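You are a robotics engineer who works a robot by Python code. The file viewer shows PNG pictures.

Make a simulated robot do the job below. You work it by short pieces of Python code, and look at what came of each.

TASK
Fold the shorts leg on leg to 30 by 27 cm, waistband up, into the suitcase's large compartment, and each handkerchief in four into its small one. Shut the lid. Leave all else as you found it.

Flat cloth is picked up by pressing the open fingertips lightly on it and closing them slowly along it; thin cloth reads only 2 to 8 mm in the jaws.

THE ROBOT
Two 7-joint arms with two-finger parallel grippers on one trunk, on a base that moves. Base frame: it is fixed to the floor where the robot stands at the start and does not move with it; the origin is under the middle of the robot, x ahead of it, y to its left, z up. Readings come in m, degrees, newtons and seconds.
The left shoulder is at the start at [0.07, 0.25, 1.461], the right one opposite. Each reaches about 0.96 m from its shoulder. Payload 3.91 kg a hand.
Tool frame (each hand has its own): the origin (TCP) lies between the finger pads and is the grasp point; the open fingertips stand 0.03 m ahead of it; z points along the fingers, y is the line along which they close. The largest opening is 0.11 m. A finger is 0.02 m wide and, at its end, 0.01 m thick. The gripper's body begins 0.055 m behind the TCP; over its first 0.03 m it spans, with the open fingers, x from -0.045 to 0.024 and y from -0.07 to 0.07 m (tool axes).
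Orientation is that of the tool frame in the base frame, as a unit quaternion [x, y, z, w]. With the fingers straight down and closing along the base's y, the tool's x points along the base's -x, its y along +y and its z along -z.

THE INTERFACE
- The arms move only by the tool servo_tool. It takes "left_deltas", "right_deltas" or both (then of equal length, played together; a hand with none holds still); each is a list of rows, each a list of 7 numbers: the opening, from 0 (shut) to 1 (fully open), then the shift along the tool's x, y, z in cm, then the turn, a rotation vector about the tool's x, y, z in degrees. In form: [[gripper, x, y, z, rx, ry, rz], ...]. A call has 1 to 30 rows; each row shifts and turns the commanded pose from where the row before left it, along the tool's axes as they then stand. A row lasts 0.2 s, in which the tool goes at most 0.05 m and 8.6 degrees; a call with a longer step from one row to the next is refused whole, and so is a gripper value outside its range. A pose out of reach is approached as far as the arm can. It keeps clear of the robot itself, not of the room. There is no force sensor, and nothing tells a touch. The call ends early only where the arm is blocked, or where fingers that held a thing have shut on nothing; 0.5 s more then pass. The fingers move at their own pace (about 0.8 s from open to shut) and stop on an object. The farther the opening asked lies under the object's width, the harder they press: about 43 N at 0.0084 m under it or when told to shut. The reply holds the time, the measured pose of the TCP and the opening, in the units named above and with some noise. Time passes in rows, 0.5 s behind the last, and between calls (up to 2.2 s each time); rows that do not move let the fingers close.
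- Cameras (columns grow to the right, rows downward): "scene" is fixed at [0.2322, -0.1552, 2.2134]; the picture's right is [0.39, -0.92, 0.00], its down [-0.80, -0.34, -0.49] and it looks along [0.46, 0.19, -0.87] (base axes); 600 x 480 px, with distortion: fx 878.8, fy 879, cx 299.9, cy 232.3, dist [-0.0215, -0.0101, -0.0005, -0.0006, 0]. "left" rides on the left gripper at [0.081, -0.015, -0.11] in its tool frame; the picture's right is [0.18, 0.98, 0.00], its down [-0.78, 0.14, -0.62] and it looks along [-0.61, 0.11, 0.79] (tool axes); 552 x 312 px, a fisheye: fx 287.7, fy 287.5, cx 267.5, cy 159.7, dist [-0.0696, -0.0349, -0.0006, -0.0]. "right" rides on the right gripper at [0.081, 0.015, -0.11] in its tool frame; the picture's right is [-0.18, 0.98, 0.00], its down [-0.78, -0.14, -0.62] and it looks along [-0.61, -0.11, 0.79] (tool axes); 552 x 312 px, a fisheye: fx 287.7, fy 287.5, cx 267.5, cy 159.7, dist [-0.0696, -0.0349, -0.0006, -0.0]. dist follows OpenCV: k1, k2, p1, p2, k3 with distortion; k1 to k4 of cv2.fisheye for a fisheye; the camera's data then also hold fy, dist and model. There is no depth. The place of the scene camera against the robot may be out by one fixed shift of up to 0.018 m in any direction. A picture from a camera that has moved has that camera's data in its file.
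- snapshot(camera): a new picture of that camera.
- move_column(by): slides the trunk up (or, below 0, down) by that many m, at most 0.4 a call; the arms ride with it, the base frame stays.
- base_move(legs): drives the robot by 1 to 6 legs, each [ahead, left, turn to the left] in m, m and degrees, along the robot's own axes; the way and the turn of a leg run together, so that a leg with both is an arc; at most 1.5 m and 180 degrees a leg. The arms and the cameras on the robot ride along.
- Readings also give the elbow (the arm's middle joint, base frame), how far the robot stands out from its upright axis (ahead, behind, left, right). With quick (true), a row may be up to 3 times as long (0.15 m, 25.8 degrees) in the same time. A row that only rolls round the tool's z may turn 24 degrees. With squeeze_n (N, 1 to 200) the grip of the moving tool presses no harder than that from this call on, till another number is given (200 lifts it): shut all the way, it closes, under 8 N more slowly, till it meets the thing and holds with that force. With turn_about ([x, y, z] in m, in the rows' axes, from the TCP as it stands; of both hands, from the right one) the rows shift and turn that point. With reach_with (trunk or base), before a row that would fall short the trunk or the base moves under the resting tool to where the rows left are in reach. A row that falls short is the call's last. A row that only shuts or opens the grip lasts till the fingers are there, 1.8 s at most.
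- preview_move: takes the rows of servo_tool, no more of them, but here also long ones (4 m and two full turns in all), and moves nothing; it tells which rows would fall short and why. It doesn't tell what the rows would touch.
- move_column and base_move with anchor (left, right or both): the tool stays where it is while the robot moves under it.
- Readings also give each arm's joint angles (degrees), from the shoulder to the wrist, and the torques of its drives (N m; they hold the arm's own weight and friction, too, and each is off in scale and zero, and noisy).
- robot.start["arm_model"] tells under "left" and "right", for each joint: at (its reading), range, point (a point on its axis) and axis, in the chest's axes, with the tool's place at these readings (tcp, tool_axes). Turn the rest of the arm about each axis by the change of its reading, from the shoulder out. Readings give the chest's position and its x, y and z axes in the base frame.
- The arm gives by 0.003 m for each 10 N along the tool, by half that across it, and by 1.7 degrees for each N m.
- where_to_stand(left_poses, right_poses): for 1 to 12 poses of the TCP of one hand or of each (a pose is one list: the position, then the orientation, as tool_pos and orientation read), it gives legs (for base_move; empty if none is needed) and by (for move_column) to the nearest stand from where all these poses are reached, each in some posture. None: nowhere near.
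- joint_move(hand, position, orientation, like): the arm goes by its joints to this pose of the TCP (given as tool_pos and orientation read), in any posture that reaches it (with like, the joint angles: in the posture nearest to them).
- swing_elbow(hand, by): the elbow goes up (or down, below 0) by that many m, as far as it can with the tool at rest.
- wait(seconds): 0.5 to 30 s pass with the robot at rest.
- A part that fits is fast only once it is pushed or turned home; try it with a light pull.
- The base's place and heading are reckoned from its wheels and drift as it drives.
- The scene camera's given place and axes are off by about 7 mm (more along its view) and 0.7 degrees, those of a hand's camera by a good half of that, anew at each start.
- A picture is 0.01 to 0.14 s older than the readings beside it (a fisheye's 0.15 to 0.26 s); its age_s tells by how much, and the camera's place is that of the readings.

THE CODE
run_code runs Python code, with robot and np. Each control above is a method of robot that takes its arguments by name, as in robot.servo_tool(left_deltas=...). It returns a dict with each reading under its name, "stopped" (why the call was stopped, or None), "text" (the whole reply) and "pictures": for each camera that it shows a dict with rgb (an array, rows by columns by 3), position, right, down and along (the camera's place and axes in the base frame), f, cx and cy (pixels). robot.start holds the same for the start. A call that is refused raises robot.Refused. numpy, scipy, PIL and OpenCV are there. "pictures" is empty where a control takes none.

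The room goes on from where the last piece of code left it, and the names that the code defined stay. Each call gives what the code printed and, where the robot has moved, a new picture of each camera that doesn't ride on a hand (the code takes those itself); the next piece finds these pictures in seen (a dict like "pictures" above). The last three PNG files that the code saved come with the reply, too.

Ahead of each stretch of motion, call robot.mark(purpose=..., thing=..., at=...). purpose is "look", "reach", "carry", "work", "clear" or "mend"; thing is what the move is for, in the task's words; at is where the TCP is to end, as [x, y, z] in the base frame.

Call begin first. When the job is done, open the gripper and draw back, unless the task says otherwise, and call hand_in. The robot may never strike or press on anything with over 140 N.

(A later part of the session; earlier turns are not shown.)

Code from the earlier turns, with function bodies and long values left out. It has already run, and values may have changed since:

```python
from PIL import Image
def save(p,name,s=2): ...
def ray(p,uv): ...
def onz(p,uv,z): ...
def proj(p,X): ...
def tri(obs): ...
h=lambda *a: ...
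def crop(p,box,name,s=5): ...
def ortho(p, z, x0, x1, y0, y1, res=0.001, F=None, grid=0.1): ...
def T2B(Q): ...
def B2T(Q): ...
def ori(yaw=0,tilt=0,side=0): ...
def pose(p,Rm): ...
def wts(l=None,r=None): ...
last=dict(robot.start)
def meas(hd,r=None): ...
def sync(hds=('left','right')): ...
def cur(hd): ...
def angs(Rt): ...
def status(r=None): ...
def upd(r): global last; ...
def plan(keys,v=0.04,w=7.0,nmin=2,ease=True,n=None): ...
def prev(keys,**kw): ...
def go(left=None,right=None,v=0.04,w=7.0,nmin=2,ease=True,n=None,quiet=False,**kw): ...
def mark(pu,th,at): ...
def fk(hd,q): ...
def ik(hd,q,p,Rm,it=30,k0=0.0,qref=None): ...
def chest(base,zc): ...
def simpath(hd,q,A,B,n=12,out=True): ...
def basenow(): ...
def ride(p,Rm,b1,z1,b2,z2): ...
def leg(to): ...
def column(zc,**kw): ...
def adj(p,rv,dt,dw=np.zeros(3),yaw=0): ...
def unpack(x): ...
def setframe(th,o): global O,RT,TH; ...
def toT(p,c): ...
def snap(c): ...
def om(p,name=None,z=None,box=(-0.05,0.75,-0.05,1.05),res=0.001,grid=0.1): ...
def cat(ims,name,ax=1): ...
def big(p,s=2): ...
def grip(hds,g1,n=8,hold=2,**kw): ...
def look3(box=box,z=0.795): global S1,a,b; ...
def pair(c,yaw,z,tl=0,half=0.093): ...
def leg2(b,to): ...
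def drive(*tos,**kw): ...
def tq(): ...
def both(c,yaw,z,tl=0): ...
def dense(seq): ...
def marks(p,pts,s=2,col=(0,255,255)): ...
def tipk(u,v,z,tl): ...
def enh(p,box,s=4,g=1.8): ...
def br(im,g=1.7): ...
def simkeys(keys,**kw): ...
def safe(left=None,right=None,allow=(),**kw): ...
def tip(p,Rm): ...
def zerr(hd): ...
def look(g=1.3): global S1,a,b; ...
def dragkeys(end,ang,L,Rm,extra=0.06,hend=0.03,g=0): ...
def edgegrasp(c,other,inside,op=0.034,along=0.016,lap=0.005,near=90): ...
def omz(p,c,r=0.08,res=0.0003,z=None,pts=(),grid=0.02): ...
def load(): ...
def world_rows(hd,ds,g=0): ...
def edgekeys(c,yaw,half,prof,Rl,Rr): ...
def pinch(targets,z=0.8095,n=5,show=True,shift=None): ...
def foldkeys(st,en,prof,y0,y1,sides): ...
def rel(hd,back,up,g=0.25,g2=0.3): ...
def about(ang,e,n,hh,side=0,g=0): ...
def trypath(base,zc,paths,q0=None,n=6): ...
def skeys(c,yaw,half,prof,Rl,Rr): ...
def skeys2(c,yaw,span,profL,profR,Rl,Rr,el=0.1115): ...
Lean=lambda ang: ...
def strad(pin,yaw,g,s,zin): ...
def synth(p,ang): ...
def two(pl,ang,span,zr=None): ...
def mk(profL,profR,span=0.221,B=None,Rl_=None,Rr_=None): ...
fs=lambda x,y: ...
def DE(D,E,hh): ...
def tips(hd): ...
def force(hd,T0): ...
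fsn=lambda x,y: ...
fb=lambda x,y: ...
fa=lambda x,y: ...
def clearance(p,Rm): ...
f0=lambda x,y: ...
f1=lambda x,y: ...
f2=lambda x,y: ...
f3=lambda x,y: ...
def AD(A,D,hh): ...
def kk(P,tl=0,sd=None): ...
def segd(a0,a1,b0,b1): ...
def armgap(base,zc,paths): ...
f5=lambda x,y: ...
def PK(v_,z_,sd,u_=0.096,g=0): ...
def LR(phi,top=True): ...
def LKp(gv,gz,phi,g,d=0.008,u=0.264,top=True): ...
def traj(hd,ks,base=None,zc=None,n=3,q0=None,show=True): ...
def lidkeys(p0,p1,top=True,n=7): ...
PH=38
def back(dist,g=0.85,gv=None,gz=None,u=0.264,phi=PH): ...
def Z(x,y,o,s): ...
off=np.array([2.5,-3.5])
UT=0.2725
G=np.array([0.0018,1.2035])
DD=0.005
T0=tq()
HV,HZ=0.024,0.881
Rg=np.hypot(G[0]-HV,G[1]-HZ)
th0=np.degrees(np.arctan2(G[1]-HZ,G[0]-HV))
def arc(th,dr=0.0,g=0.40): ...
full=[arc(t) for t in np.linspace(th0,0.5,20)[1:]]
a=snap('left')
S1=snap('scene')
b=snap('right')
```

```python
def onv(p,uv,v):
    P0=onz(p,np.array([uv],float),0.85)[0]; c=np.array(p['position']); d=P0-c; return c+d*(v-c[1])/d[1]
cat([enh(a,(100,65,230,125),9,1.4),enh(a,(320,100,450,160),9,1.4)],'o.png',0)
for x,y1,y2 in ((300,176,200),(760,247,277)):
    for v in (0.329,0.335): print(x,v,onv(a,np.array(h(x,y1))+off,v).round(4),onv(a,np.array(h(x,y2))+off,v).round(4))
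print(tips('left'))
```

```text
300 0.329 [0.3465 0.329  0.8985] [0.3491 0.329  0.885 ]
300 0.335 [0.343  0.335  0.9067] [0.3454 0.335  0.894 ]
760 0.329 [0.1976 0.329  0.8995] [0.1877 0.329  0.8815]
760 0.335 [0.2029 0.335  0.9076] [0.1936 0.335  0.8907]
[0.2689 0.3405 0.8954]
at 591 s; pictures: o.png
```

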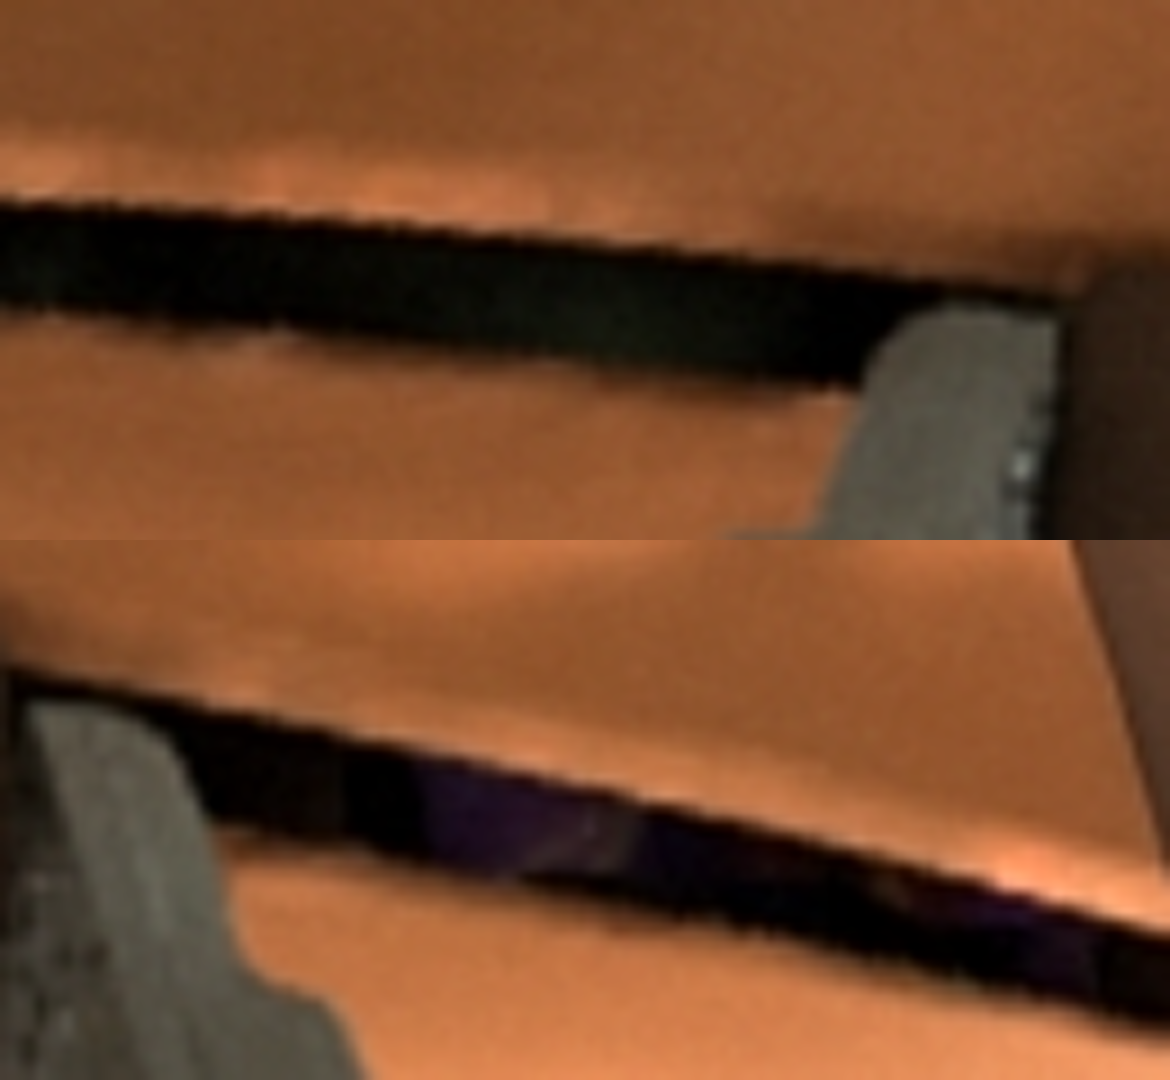

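```python
p,R_,g=cur('left'); T1=tq()
ok=safe(left=[(p+np.array([0.001,0.002,-0.019]),R_,0.40)],v=0.006,w=5,allow=('lid','case'))
print(force('left',T1))
a=snap('left'); S1=snap('scene'); b=snap('right')
cat([br(big(a),1.2),br(big(b),1.2)],'a.png',0)
```

```text
5 rows: every row is in reach
left T [0.2707 0.3696 0.8913] ang [ 90.  -61.7   0. ] err mm [0.8 0.7 0.6] grip 0.06 elbow [0.3  0.9  1.06] q [22.4, 43.8, -54.4, 101.3, -153.4, 19.8, 19.1]
right T [-0.0996  0.28    1.0298] ang [-9.9  0.2 -0.2] err mm [ 0.4 -0.  -0.2] grip 0.059 elbow [-0.42  0.11  1.31] q [87.5, 48.8, -106.9, 129.1, 76.1, -76.6, 41.8]
base [-0.2263  0.7239] -50.1 chest z 1.3296 out [0.64, 0.29, 0.6, 0.62] t 592.0 stopped None
(array([1.5, 3.5, 0.8]), 3.9)
at 592 s; pictures: scene, a.png
```

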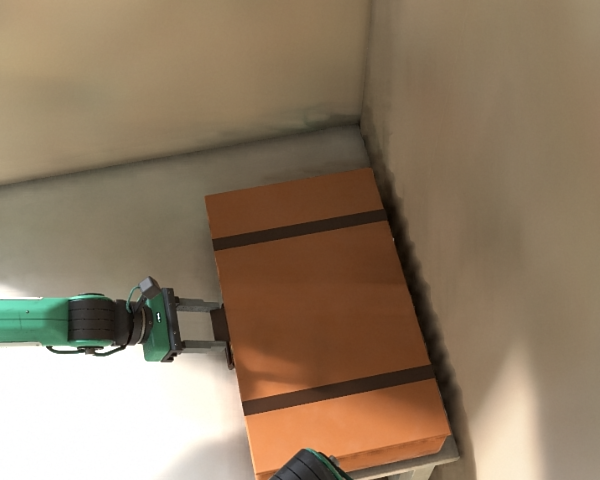

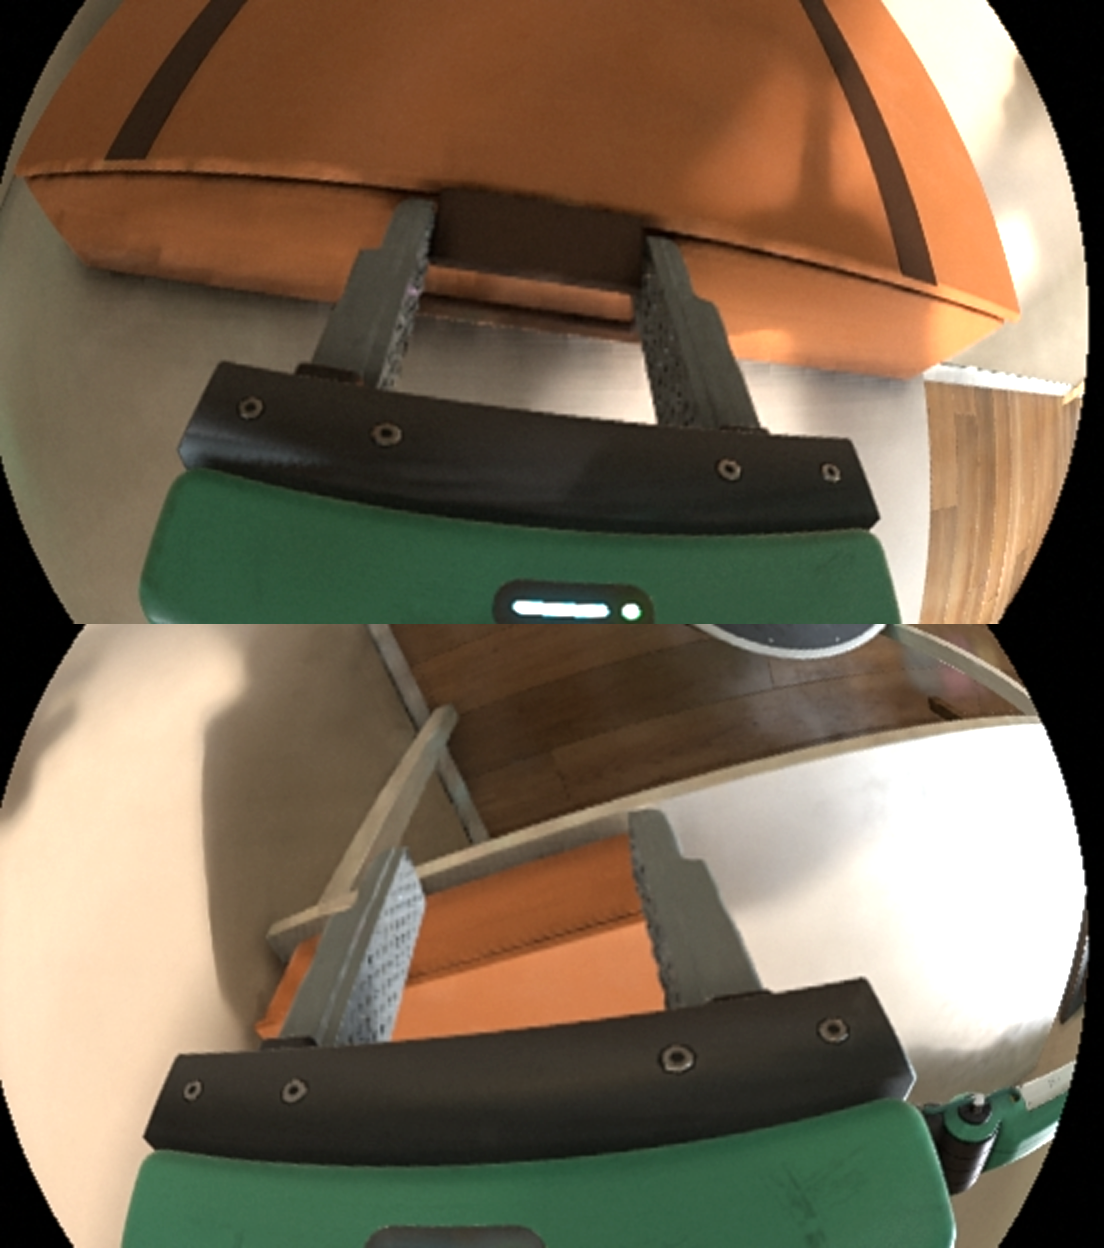

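```python
p,R_,g=cur('left')
p1=p+np.array([0,0,-0.002]); R3=LR(45)
end=p1+np.array([0,0.13,0.10])
mark('clear',"the suitcase's lid",list(end))
r=go(left=[(p1,R_,0.40),(p1,R_,0.62),(p1,R_,0.85)],n=6,ease=False,quiet=True)
print(last['left_opening'] if 'left_opening' in last else [k for k in last if 'open' in k or 'grip' in k])
ok=safe(left=[(p1-0.04*R_[:,2],R_,0.95),(end,R3,1.0)],v=0.03,w=5,allow=('case',))
a=snap('left'); S1=snap('scene'); b=snap('right')
cat([br(big(a),1.1),br(big(b),1.1)],'a.png',0)
Image.fromarray(br(big(S1),1.2)).save('s.png')
```

```text
['left_grip_width', 'right_grip_width']
7 rows: every row is in reach
left T [0.271  0.4988 0.989 ] ang [ 89.8 -44.9   0.1] err mm [ 1.1 -0.1  0.3] grip 0.109 elbow [0.32 1.   1.15] q [16.2, 63.3, -42.0, 126.9, -135.9, 44.2, 16.1]
right T [-0.0989  0.2803  1.0299] ang [-9.9  0.2 -0.2] err mm [ 1.1  0.3 -0.1] grip 0.059 elbow [-0.42  0.11  1.31] q [87.5, 48.8, -106.9, 129.1, 76.3, -76.6, 41.8]
base [-0.2263  0.7239] -50.1 chest z 1.3288 out [0.55, 0.29, 0.69, 0.62] t 596.5 stopped None
at 597 s; pictures: scene, a.png, s.png
```

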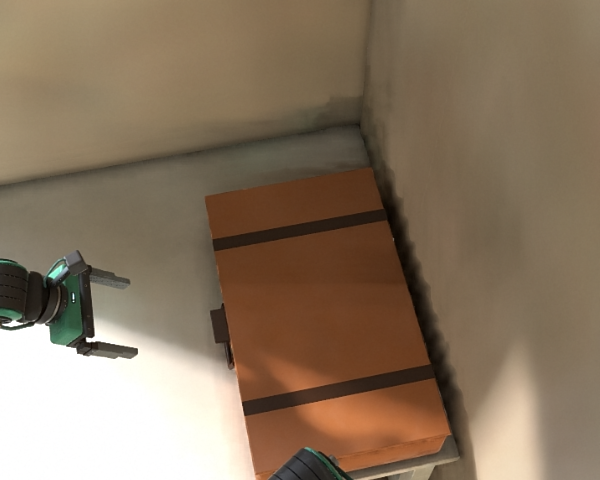

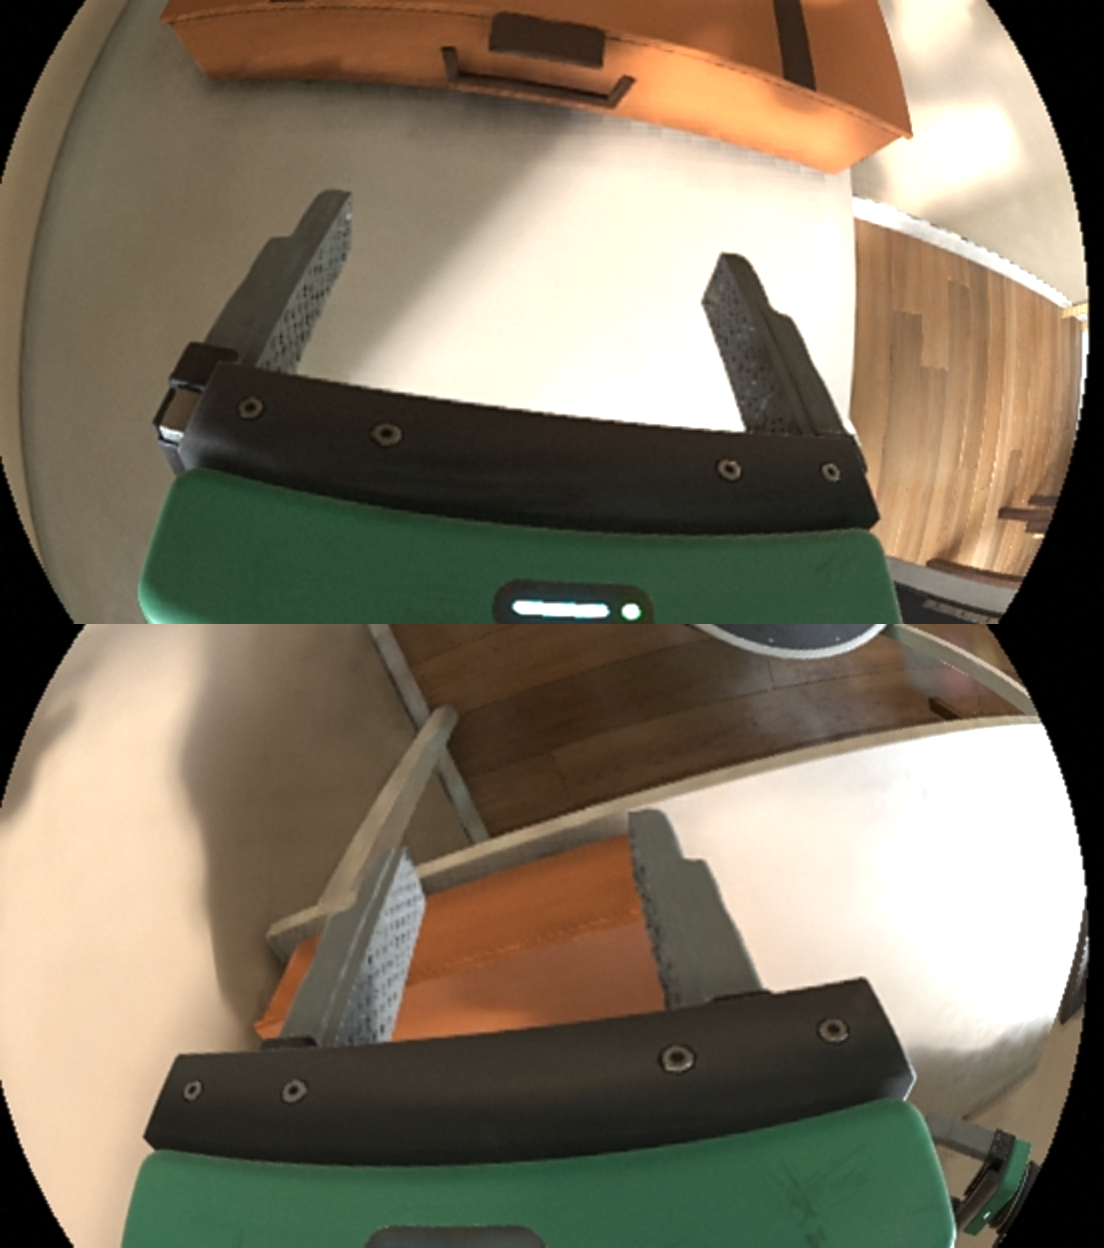

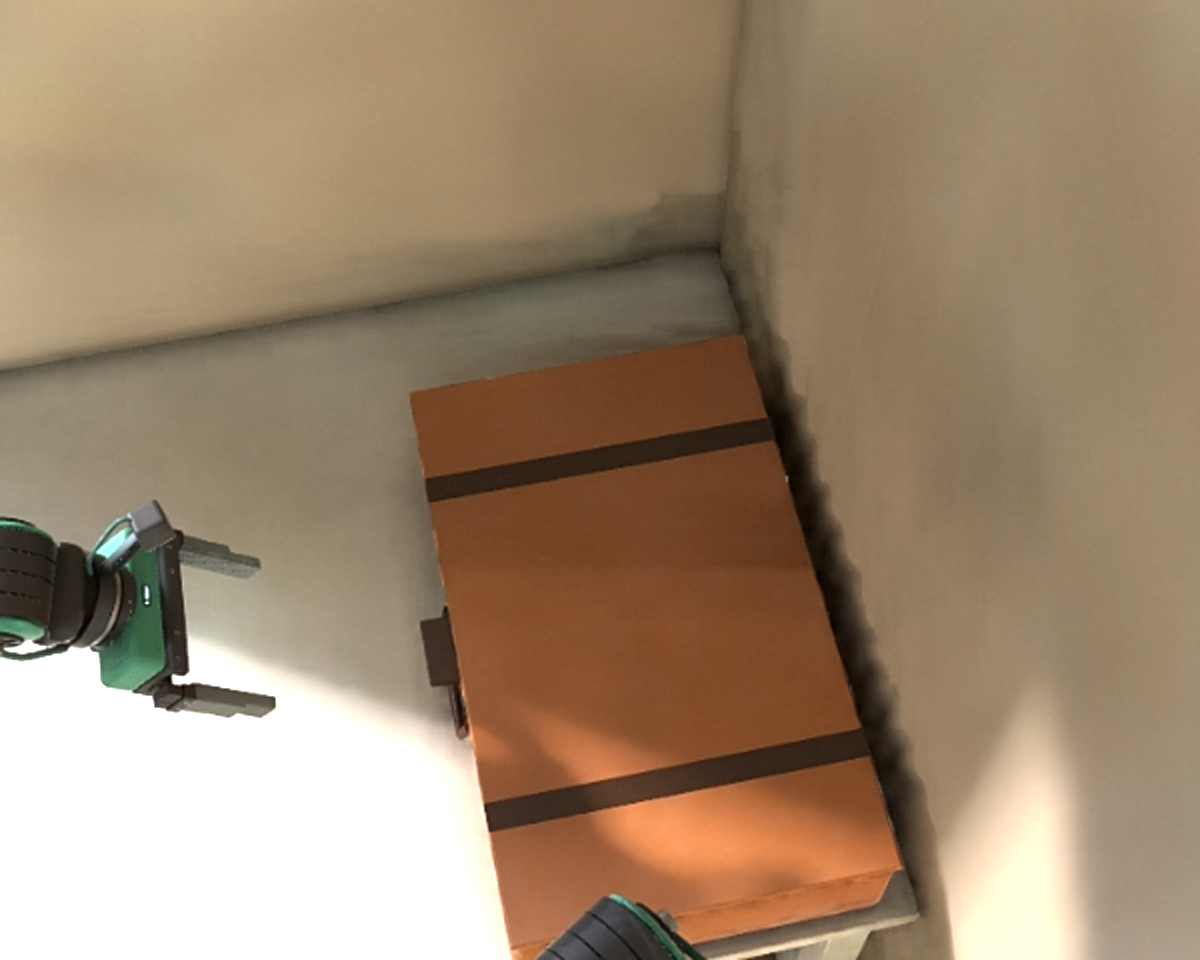

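Request:
hand_in()

```text
Handed in.
```

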